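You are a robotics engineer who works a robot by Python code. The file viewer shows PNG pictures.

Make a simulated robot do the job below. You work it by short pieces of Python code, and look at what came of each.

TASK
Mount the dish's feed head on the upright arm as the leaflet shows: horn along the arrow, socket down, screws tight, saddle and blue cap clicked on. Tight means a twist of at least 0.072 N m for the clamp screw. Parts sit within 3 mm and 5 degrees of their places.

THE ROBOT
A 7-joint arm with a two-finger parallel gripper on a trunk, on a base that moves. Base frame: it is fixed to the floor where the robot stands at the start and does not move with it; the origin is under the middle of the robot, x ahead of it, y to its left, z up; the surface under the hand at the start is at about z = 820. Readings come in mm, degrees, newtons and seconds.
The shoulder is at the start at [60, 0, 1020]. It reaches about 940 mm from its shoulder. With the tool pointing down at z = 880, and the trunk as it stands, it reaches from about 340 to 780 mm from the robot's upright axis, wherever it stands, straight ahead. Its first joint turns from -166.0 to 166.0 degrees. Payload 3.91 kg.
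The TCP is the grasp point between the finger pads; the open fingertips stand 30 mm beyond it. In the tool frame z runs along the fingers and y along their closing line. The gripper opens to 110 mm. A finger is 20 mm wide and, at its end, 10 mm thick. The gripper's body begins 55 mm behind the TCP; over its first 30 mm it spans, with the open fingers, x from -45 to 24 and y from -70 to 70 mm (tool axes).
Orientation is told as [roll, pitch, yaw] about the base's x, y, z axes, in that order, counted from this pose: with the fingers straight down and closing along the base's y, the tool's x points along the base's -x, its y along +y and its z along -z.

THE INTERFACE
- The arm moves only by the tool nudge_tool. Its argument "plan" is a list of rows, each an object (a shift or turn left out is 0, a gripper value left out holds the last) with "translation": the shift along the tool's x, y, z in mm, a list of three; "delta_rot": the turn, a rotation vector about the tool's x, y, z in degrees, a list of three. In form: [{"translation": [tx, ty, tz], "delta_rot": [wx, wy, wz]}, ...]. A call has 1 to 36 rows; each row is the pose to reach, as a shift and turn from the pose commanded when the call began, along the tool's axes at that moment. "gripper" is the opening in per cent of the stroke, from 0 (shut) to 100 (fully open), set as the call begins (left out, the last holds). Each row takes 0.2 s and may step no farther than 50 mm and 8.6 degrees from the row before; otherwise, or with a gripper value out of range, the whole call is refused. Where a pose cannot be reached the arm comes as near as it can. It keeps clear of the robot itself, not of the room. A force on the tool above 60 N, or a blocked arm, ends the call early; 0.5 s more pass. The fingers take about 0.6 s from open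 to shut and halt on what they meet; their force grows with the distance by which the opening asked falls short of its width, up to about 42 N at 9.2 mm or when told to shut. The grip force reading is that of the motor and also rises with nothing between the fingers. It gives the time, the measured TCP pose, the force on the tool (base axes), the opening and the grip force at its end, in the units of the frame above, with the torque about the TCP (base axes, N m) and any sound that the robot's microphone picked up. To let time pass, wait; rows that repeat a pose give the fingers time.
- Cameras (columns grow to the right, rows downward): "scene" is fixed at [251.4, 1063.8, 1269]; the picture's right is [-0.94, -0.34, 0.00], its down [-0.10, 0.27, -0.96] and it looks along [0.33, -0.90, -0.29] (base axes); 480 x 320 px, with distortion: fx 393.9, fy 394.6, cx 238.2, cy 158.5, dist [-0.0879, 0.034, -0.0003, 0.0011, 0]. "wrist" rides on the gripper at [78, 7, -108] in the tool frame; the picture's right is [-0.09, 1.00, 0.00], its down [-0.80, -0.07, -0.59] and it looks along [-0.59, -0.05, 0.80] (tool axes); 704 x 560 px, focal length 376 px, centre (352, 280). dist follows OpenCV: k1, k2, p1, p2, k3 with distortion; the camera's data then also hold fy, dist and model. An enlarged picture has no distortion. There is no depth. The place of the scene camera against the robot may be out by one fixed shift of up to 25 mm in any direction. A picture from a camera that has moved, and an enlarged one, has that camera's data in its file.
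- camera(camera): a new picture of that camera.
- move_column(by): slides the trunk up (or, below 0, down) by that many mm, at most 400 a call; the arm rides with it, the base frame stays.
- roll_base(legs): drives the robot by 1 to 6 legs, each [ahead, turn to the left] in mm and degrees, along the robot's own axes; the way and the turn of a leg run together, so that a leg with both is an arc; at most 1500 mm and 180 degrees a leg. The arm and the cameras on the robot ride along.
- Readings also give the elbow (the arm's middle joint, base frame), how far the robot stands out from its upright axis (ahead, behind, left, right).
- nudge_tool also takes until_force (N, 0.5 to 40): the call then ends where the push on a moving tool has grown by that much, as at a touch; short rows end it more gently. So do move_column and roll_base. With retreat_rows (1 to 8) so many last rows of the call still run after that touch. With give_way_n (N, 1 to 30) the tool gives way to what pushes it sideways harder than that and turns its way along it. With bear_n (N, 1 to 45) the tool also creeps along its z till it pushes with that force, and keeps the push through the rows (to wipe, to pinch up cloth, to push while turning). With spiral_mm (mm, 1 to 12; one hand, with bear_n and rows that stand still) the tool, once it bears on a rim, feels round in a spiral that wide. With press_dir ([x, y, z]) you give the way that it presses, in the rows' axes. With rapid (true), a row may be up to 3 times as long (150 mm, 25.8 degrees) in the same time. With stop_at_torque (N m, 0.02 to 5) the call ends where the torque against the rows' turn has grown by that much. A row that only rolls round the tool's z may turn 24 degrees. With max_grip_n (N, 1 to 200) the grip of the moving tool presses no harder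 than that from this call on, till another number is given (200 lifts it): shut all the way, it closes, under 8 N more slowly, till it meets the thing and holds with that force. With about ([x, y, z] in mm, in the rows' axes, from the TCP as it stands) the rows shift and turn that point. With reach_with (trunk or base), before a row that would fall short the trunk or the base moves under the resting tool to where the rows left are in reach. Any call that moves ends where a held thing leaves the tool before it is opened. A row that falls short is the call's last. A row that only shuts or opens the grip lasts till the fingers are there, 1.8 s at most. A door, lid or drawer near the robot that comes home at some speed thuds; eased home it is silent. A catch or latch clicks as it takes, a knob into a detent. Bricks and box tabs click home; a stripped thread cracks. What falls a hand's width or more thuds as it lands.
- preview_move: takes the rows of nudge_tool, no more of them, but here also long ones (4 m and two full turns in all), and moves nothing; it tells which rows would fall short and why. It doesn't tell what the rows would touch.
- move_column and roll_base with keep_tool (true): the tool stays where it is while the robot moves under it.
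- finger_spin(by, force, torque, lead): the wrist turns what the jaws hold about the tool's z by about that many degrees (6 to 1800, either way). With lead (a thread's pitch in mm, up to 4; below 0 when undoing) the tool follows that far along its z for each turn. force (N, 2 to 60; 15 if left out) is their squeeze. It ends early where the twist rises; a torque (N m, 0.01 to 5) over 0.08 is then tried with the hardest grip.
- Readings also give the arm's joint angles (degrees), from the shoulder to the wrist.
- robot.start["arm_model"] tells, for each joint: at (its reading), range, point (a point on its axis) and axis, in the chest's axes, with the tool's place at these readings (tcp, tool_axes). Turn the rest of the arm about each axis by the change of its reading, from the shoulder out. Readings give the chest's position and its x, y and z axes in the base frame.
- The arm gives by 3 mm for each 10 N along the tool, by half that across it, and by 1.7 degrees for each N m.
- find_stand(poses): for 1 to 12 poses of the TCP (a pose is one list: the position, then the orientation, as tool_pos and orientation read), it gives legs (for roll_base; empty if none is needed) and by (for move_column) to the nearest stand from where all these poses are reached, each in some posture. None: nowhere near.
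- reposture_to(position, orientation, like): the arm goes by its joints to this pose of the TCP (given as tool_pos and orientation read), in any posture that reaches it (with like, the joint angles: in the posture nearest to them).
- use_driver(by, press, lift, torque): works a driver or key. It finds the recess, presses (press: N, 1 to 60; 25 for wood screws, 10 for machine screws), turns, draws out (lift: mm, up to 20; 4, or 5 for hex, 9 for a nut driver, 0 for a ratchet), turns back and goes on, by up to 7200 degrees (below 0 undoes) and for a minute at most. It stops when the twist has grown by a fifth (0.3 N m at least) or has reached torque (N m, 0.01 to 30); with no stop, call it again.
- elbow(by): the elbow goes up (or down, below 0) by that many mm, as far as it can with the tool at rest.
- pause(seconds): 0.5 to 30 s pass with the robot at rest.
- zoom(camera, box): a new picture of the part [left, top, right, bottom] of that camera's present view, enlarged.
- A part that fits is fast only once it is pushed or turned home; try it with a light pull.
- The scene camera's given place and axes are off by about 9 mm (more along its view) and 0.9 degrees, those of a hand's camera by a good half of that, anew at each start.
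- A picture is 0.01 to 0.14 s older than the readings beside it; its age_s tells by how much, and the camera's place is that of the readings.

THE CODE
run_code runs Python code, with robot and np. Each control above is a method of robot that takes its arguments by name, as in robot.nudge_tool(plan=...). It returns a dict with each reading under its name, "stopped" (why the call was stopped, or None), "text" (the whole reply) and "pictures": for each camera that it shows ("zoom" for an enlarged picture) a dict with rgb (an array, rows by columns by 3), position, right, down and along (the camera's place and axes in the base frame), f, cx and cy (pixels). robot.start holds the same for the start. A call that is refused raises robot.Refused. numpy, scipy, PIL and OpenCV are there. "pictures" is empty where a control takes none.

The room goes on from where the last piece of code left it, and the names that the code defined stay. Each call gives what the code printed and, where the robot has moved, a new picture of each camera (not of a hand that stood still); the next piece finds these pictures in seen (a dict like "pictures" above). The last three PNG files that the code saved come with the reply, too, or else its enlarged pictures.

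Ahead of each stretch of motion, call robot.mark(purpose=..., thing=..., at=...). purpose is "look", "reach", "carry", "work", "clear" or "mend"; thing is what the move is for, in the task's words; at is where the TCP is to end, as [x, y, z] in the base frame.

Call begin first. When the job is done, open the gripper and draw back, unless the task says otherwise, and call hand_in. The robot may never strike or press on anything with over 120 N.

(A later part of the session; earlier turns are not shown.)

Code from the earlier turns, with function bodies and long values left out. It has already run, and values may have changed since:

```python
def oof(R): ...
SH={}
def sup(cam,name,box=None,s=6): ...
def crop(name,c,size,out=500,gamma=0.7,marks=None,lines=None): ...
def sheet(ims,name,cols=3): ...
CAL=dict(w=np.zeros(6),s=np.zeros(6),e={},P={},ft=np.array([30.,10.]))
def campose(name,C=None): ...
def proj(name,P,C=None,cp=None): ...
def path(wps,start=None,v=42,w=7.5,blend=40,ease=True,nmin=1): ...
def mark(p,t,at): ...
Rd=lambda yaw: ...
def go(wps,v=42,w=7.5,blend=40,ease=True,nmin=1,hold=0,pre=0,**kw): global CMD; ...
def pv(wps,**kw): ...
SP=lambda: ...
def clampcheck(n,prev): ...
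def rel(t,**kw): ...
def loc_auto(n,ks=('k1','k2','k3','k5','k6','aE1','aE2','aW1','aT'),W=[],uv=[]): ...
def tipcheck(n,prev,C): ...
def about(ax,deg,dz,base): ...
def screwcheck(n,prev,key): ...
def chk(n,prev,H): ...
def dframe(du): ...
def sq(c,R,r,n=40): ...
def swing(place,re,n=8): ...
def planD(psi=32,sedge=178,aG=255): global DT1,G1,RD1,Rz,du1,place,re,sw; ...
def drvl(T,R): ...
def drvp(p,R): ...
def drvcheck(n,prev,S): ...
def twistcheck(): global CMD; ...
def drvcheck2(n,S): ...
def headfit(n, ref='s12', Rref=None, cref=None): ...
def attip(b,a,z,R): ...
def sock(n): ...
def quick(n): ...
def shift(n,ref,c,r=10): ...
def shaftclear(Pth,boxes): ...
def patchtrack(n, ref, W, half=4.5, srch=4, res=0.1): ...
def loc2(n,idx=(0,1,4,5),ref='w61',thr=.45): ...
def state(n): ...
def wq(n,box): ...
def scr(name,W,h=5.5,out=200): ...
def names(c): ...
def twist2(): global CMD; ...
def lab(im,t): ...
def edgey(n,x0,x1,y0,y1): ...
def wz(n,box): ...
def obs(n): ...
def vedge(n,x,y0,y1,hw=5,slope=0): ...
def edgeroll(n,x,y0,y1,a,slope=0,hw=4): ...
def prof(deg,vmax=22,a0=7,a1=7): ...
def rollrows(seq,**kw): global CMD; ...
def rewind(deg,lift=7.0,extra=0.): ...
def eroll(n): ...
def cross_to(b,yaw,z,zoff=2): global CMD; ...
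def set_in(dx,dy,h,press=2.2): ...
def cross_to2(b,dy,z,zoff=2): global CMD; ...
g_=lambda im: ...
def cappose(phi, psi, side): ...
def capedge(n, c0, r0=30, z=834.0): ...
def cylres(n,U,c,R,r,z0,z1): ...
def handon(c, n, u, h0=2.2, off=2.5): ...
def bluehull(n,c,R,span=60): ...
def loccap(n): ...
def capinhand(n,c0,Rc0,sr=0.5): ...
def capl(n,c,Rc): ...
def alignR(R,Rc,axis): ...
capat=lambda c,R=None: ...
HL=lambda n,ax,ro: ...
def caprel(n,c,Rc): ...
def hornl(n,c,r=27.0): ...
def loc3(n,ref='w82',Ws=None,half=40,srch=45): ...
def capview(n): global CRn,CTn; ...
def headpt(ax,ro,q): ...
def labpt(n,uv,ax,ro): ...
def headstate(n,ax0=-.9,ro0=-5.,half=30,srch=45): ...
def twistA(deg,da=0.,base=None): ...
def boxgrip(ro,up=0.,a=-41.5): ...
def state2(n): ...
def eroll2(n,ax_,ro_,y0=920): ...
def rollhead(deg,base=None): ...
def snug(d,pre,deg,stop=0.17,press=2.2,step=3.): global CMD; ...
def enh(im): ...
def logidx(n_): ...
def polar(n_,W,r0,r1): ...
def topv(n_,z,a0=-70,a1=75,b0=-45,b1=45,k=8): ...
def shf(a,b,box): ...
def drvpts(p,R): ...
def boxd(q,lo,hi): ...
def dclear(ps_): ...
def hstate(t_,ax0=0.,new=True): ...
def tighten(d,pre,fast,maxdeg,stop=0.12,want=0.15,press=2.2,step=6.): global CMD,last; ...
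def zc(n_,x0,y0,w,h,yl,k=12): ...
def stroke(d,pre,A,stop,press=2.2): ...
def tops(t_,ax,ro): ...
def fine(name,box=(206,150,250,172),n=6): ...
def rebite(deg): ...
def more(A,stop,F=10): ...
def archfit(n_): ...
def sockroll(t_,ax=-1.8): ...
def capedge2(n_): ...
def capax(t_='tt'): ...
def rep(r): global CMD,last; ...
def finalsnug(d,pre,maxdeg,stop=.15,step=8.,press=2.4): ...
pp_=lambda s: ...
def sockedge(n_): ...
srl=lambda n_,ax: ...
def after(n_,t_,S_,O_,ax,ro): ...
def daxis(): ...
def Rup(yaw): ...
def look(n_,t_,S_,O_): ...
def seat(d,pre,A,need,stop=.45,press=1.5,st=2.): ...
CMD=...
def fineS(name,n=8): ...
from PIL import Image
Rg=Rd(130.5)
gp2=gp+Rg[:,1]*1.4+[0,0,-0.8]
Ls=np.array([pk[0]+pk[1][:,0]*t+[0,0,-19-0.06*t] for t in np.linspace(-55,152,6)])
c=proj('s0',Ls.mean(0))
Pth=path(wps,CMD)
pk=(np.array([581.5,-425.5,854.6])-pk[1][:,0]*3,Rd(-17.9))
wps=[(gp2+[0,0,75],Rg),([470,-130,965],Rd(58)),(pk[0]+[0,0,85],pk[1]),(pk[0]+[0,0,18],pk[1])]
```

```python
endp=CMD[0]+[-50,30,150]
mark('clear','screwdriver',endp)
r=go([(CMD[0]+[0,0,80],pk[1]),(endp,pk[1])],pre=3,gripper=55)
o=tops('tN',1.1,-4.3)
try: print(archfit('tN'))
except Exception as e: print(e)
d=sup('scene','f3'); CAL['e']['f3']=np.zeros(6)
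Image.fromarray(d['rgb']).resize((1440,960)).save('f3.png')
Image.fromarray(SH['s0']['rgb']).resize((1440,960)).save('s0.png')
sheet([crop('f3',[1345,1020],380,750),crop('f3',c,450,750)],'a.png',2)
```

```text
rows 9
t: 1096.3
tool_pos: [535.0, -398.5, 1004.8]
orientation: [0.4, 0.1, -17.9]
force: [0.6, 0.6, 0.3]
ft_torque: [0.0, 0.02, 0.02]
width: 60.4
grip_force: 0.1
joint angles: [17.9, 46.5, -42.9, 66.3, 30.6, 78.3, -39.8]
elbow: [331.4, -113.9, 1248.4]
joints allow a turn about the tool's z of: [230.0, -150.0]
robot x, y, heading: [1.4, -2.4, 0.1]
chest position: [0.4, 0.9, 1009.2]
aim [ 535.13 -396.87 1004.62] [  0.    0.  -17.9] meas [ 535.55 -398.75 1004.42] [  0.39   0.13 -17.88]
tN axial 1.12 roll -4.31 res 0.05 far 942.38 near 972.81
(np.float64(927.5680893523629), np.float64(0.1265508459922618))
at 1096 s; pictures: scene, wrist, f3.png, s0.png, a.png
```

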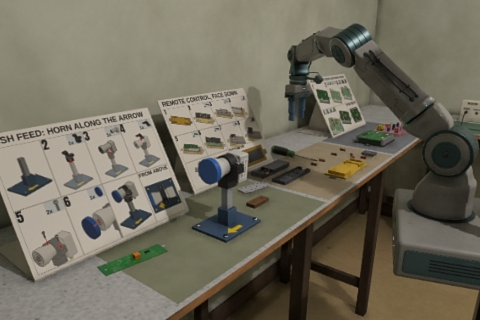

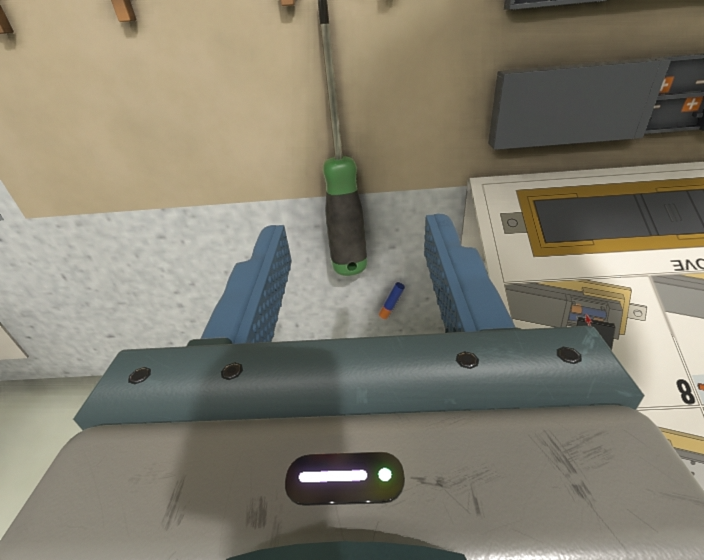

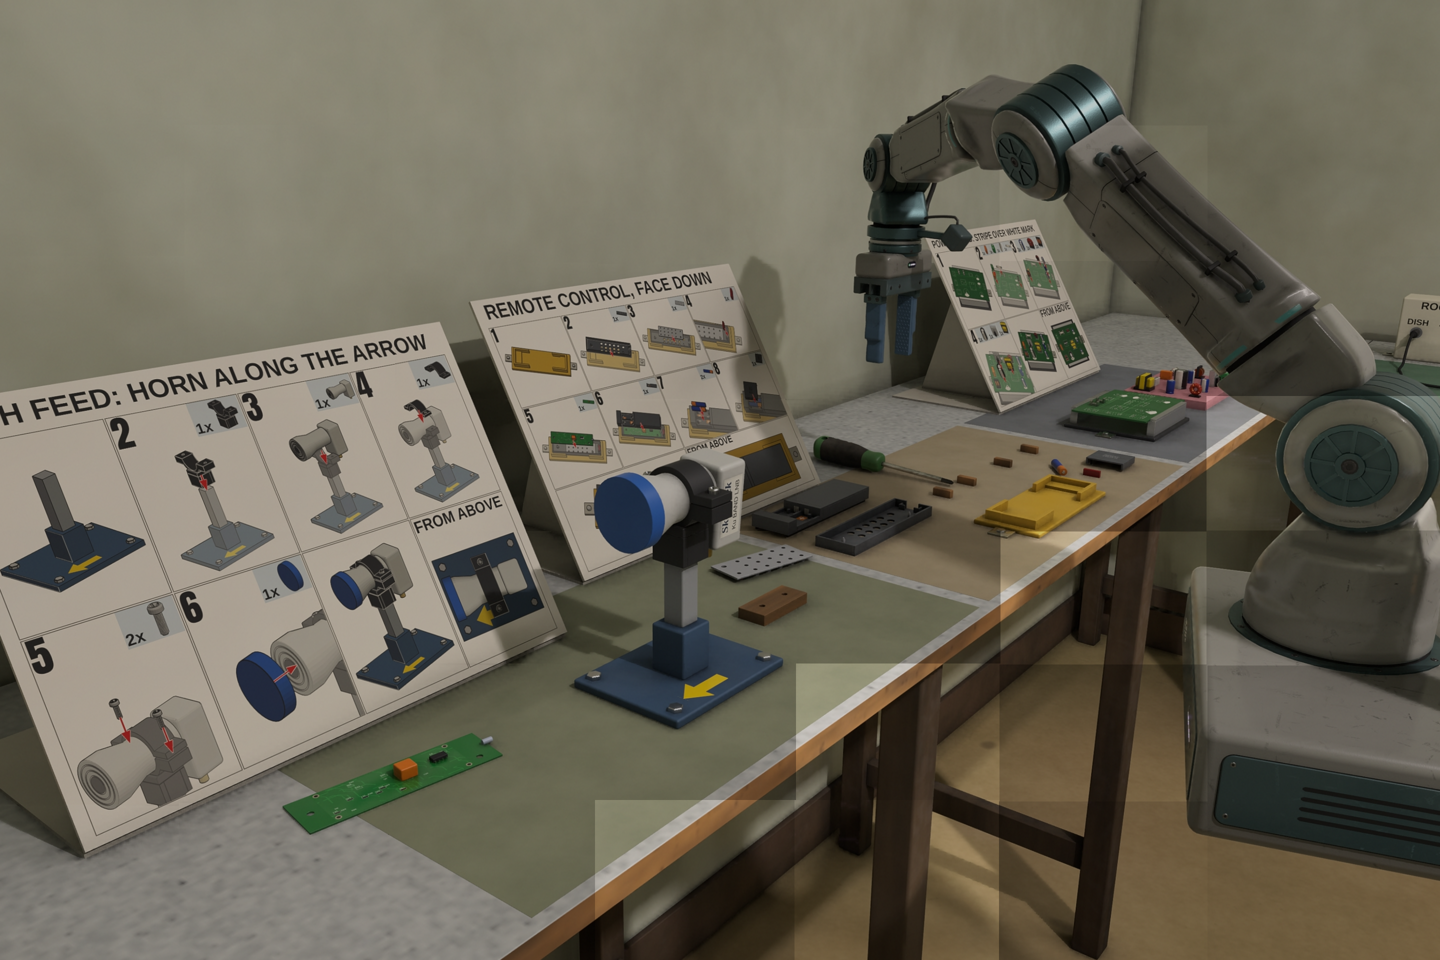

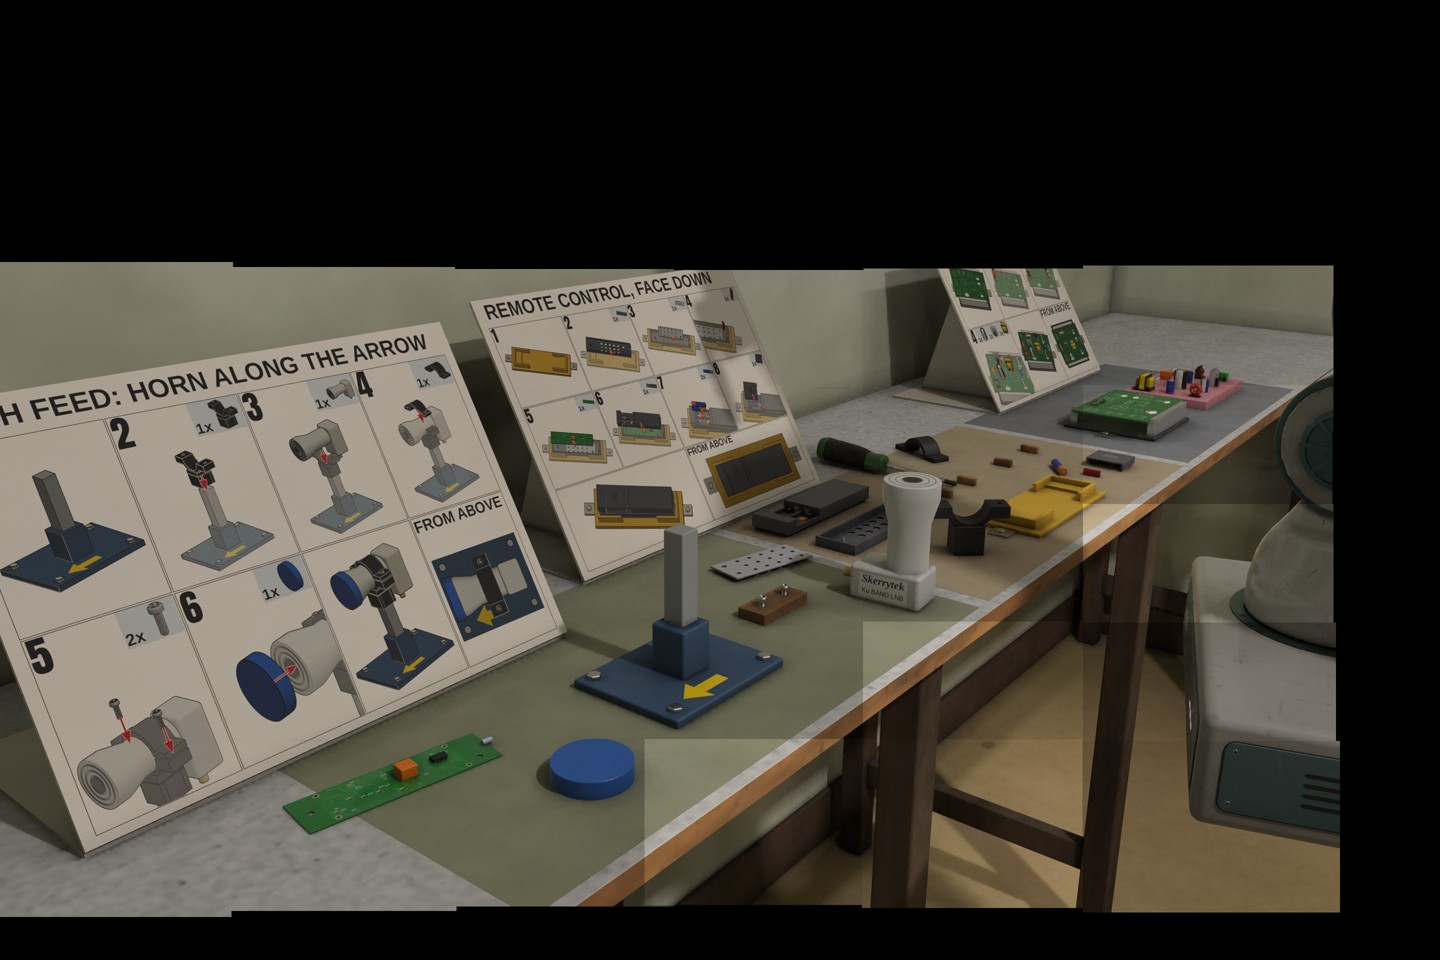

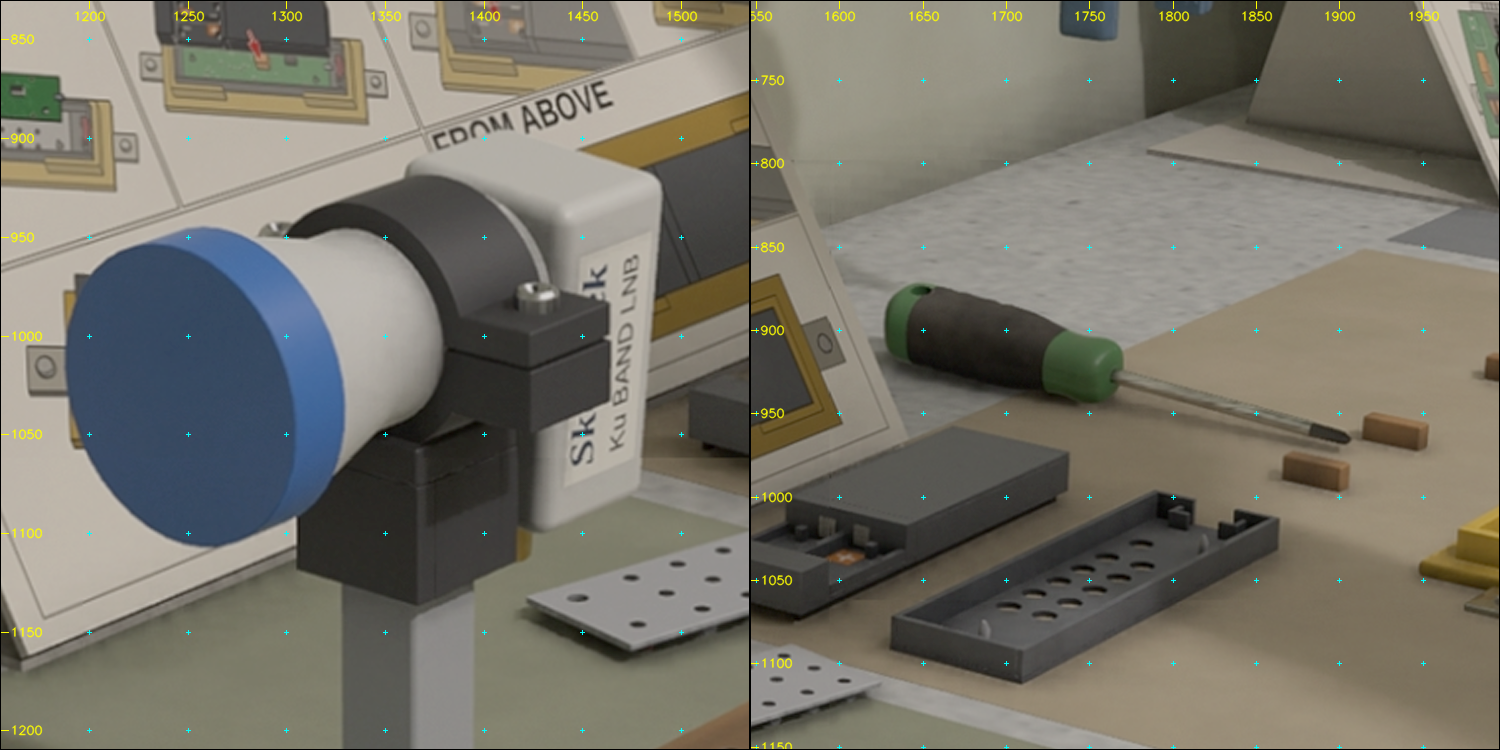

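```python
d=sup('wrist','f4',s=3); CAL['e']['f4']=np.zeros(6)
o_,Rc_=campose('f4',None)
u=np.array([(392.5*3-d['cx'])/d['f'],(300.5*3-d['cy'])/d['f'],1]); u=Rc_@u
bat=o_+u*(825-o_[2])/u[2]; print(bat)
ims=[]
for k_,v_ in SH.items():
    if v_['cam']!='wrist' or v_.get('rgb') is None: continue
    try:
        if k_ not in CAL['e']: CAL['e'][k_]=np.zeros(6)
        oo,RR=campose(k_,None); q=(bat-oo)@RR
        if q[2]<50 or q[2]>700: continue
        px=proj(k_,bat); s_=v_['s']
        if 0<px[0]<704*s_ and 0<px[1]<335*s_ and v_['rgb'][int(px[1]),int(px[0])].sum()>0:
            print(k_,q[2].round(),px/s_); ims.append(crop(k_,px,140*v_['f']/q[2],400,marks=[px]))
    except Exception as e: pass
sheet(ims[:5]+ims[-1:],'a.png',3)
```

```text
[ 695.2  -422.11  825.  ]
w0 678.0 [200.74 294.89]
w5 596.0 [ 94.25 276.72]
w6 566.0 [130.71 254.5 ]
w9 506.0 [119.9   41.13]
w47 635.0 [436.33  45.25]
w85 695.0 [387.86   0.72]
w86 697.0 [387.94   3.97]
w91 631.0 [428.55  40.11]
w92 693.0 [424.57 101.89]
w123 628.0 [430.28  39.85]
w124 690.0 [428.12 102.86]
f4 381.0 [392.5 300.5]
at 1096 s; pictures: a.png
```

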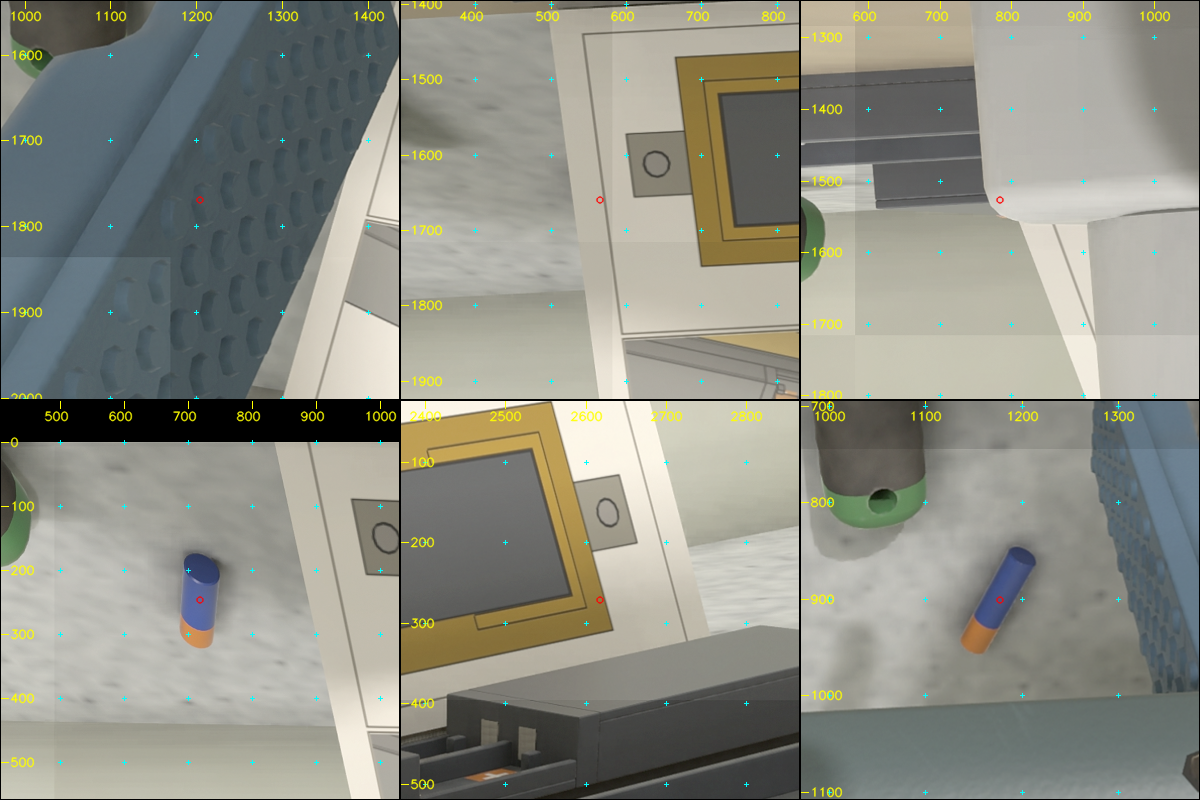

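Request:
hand_in()

```text
Handed in.
```

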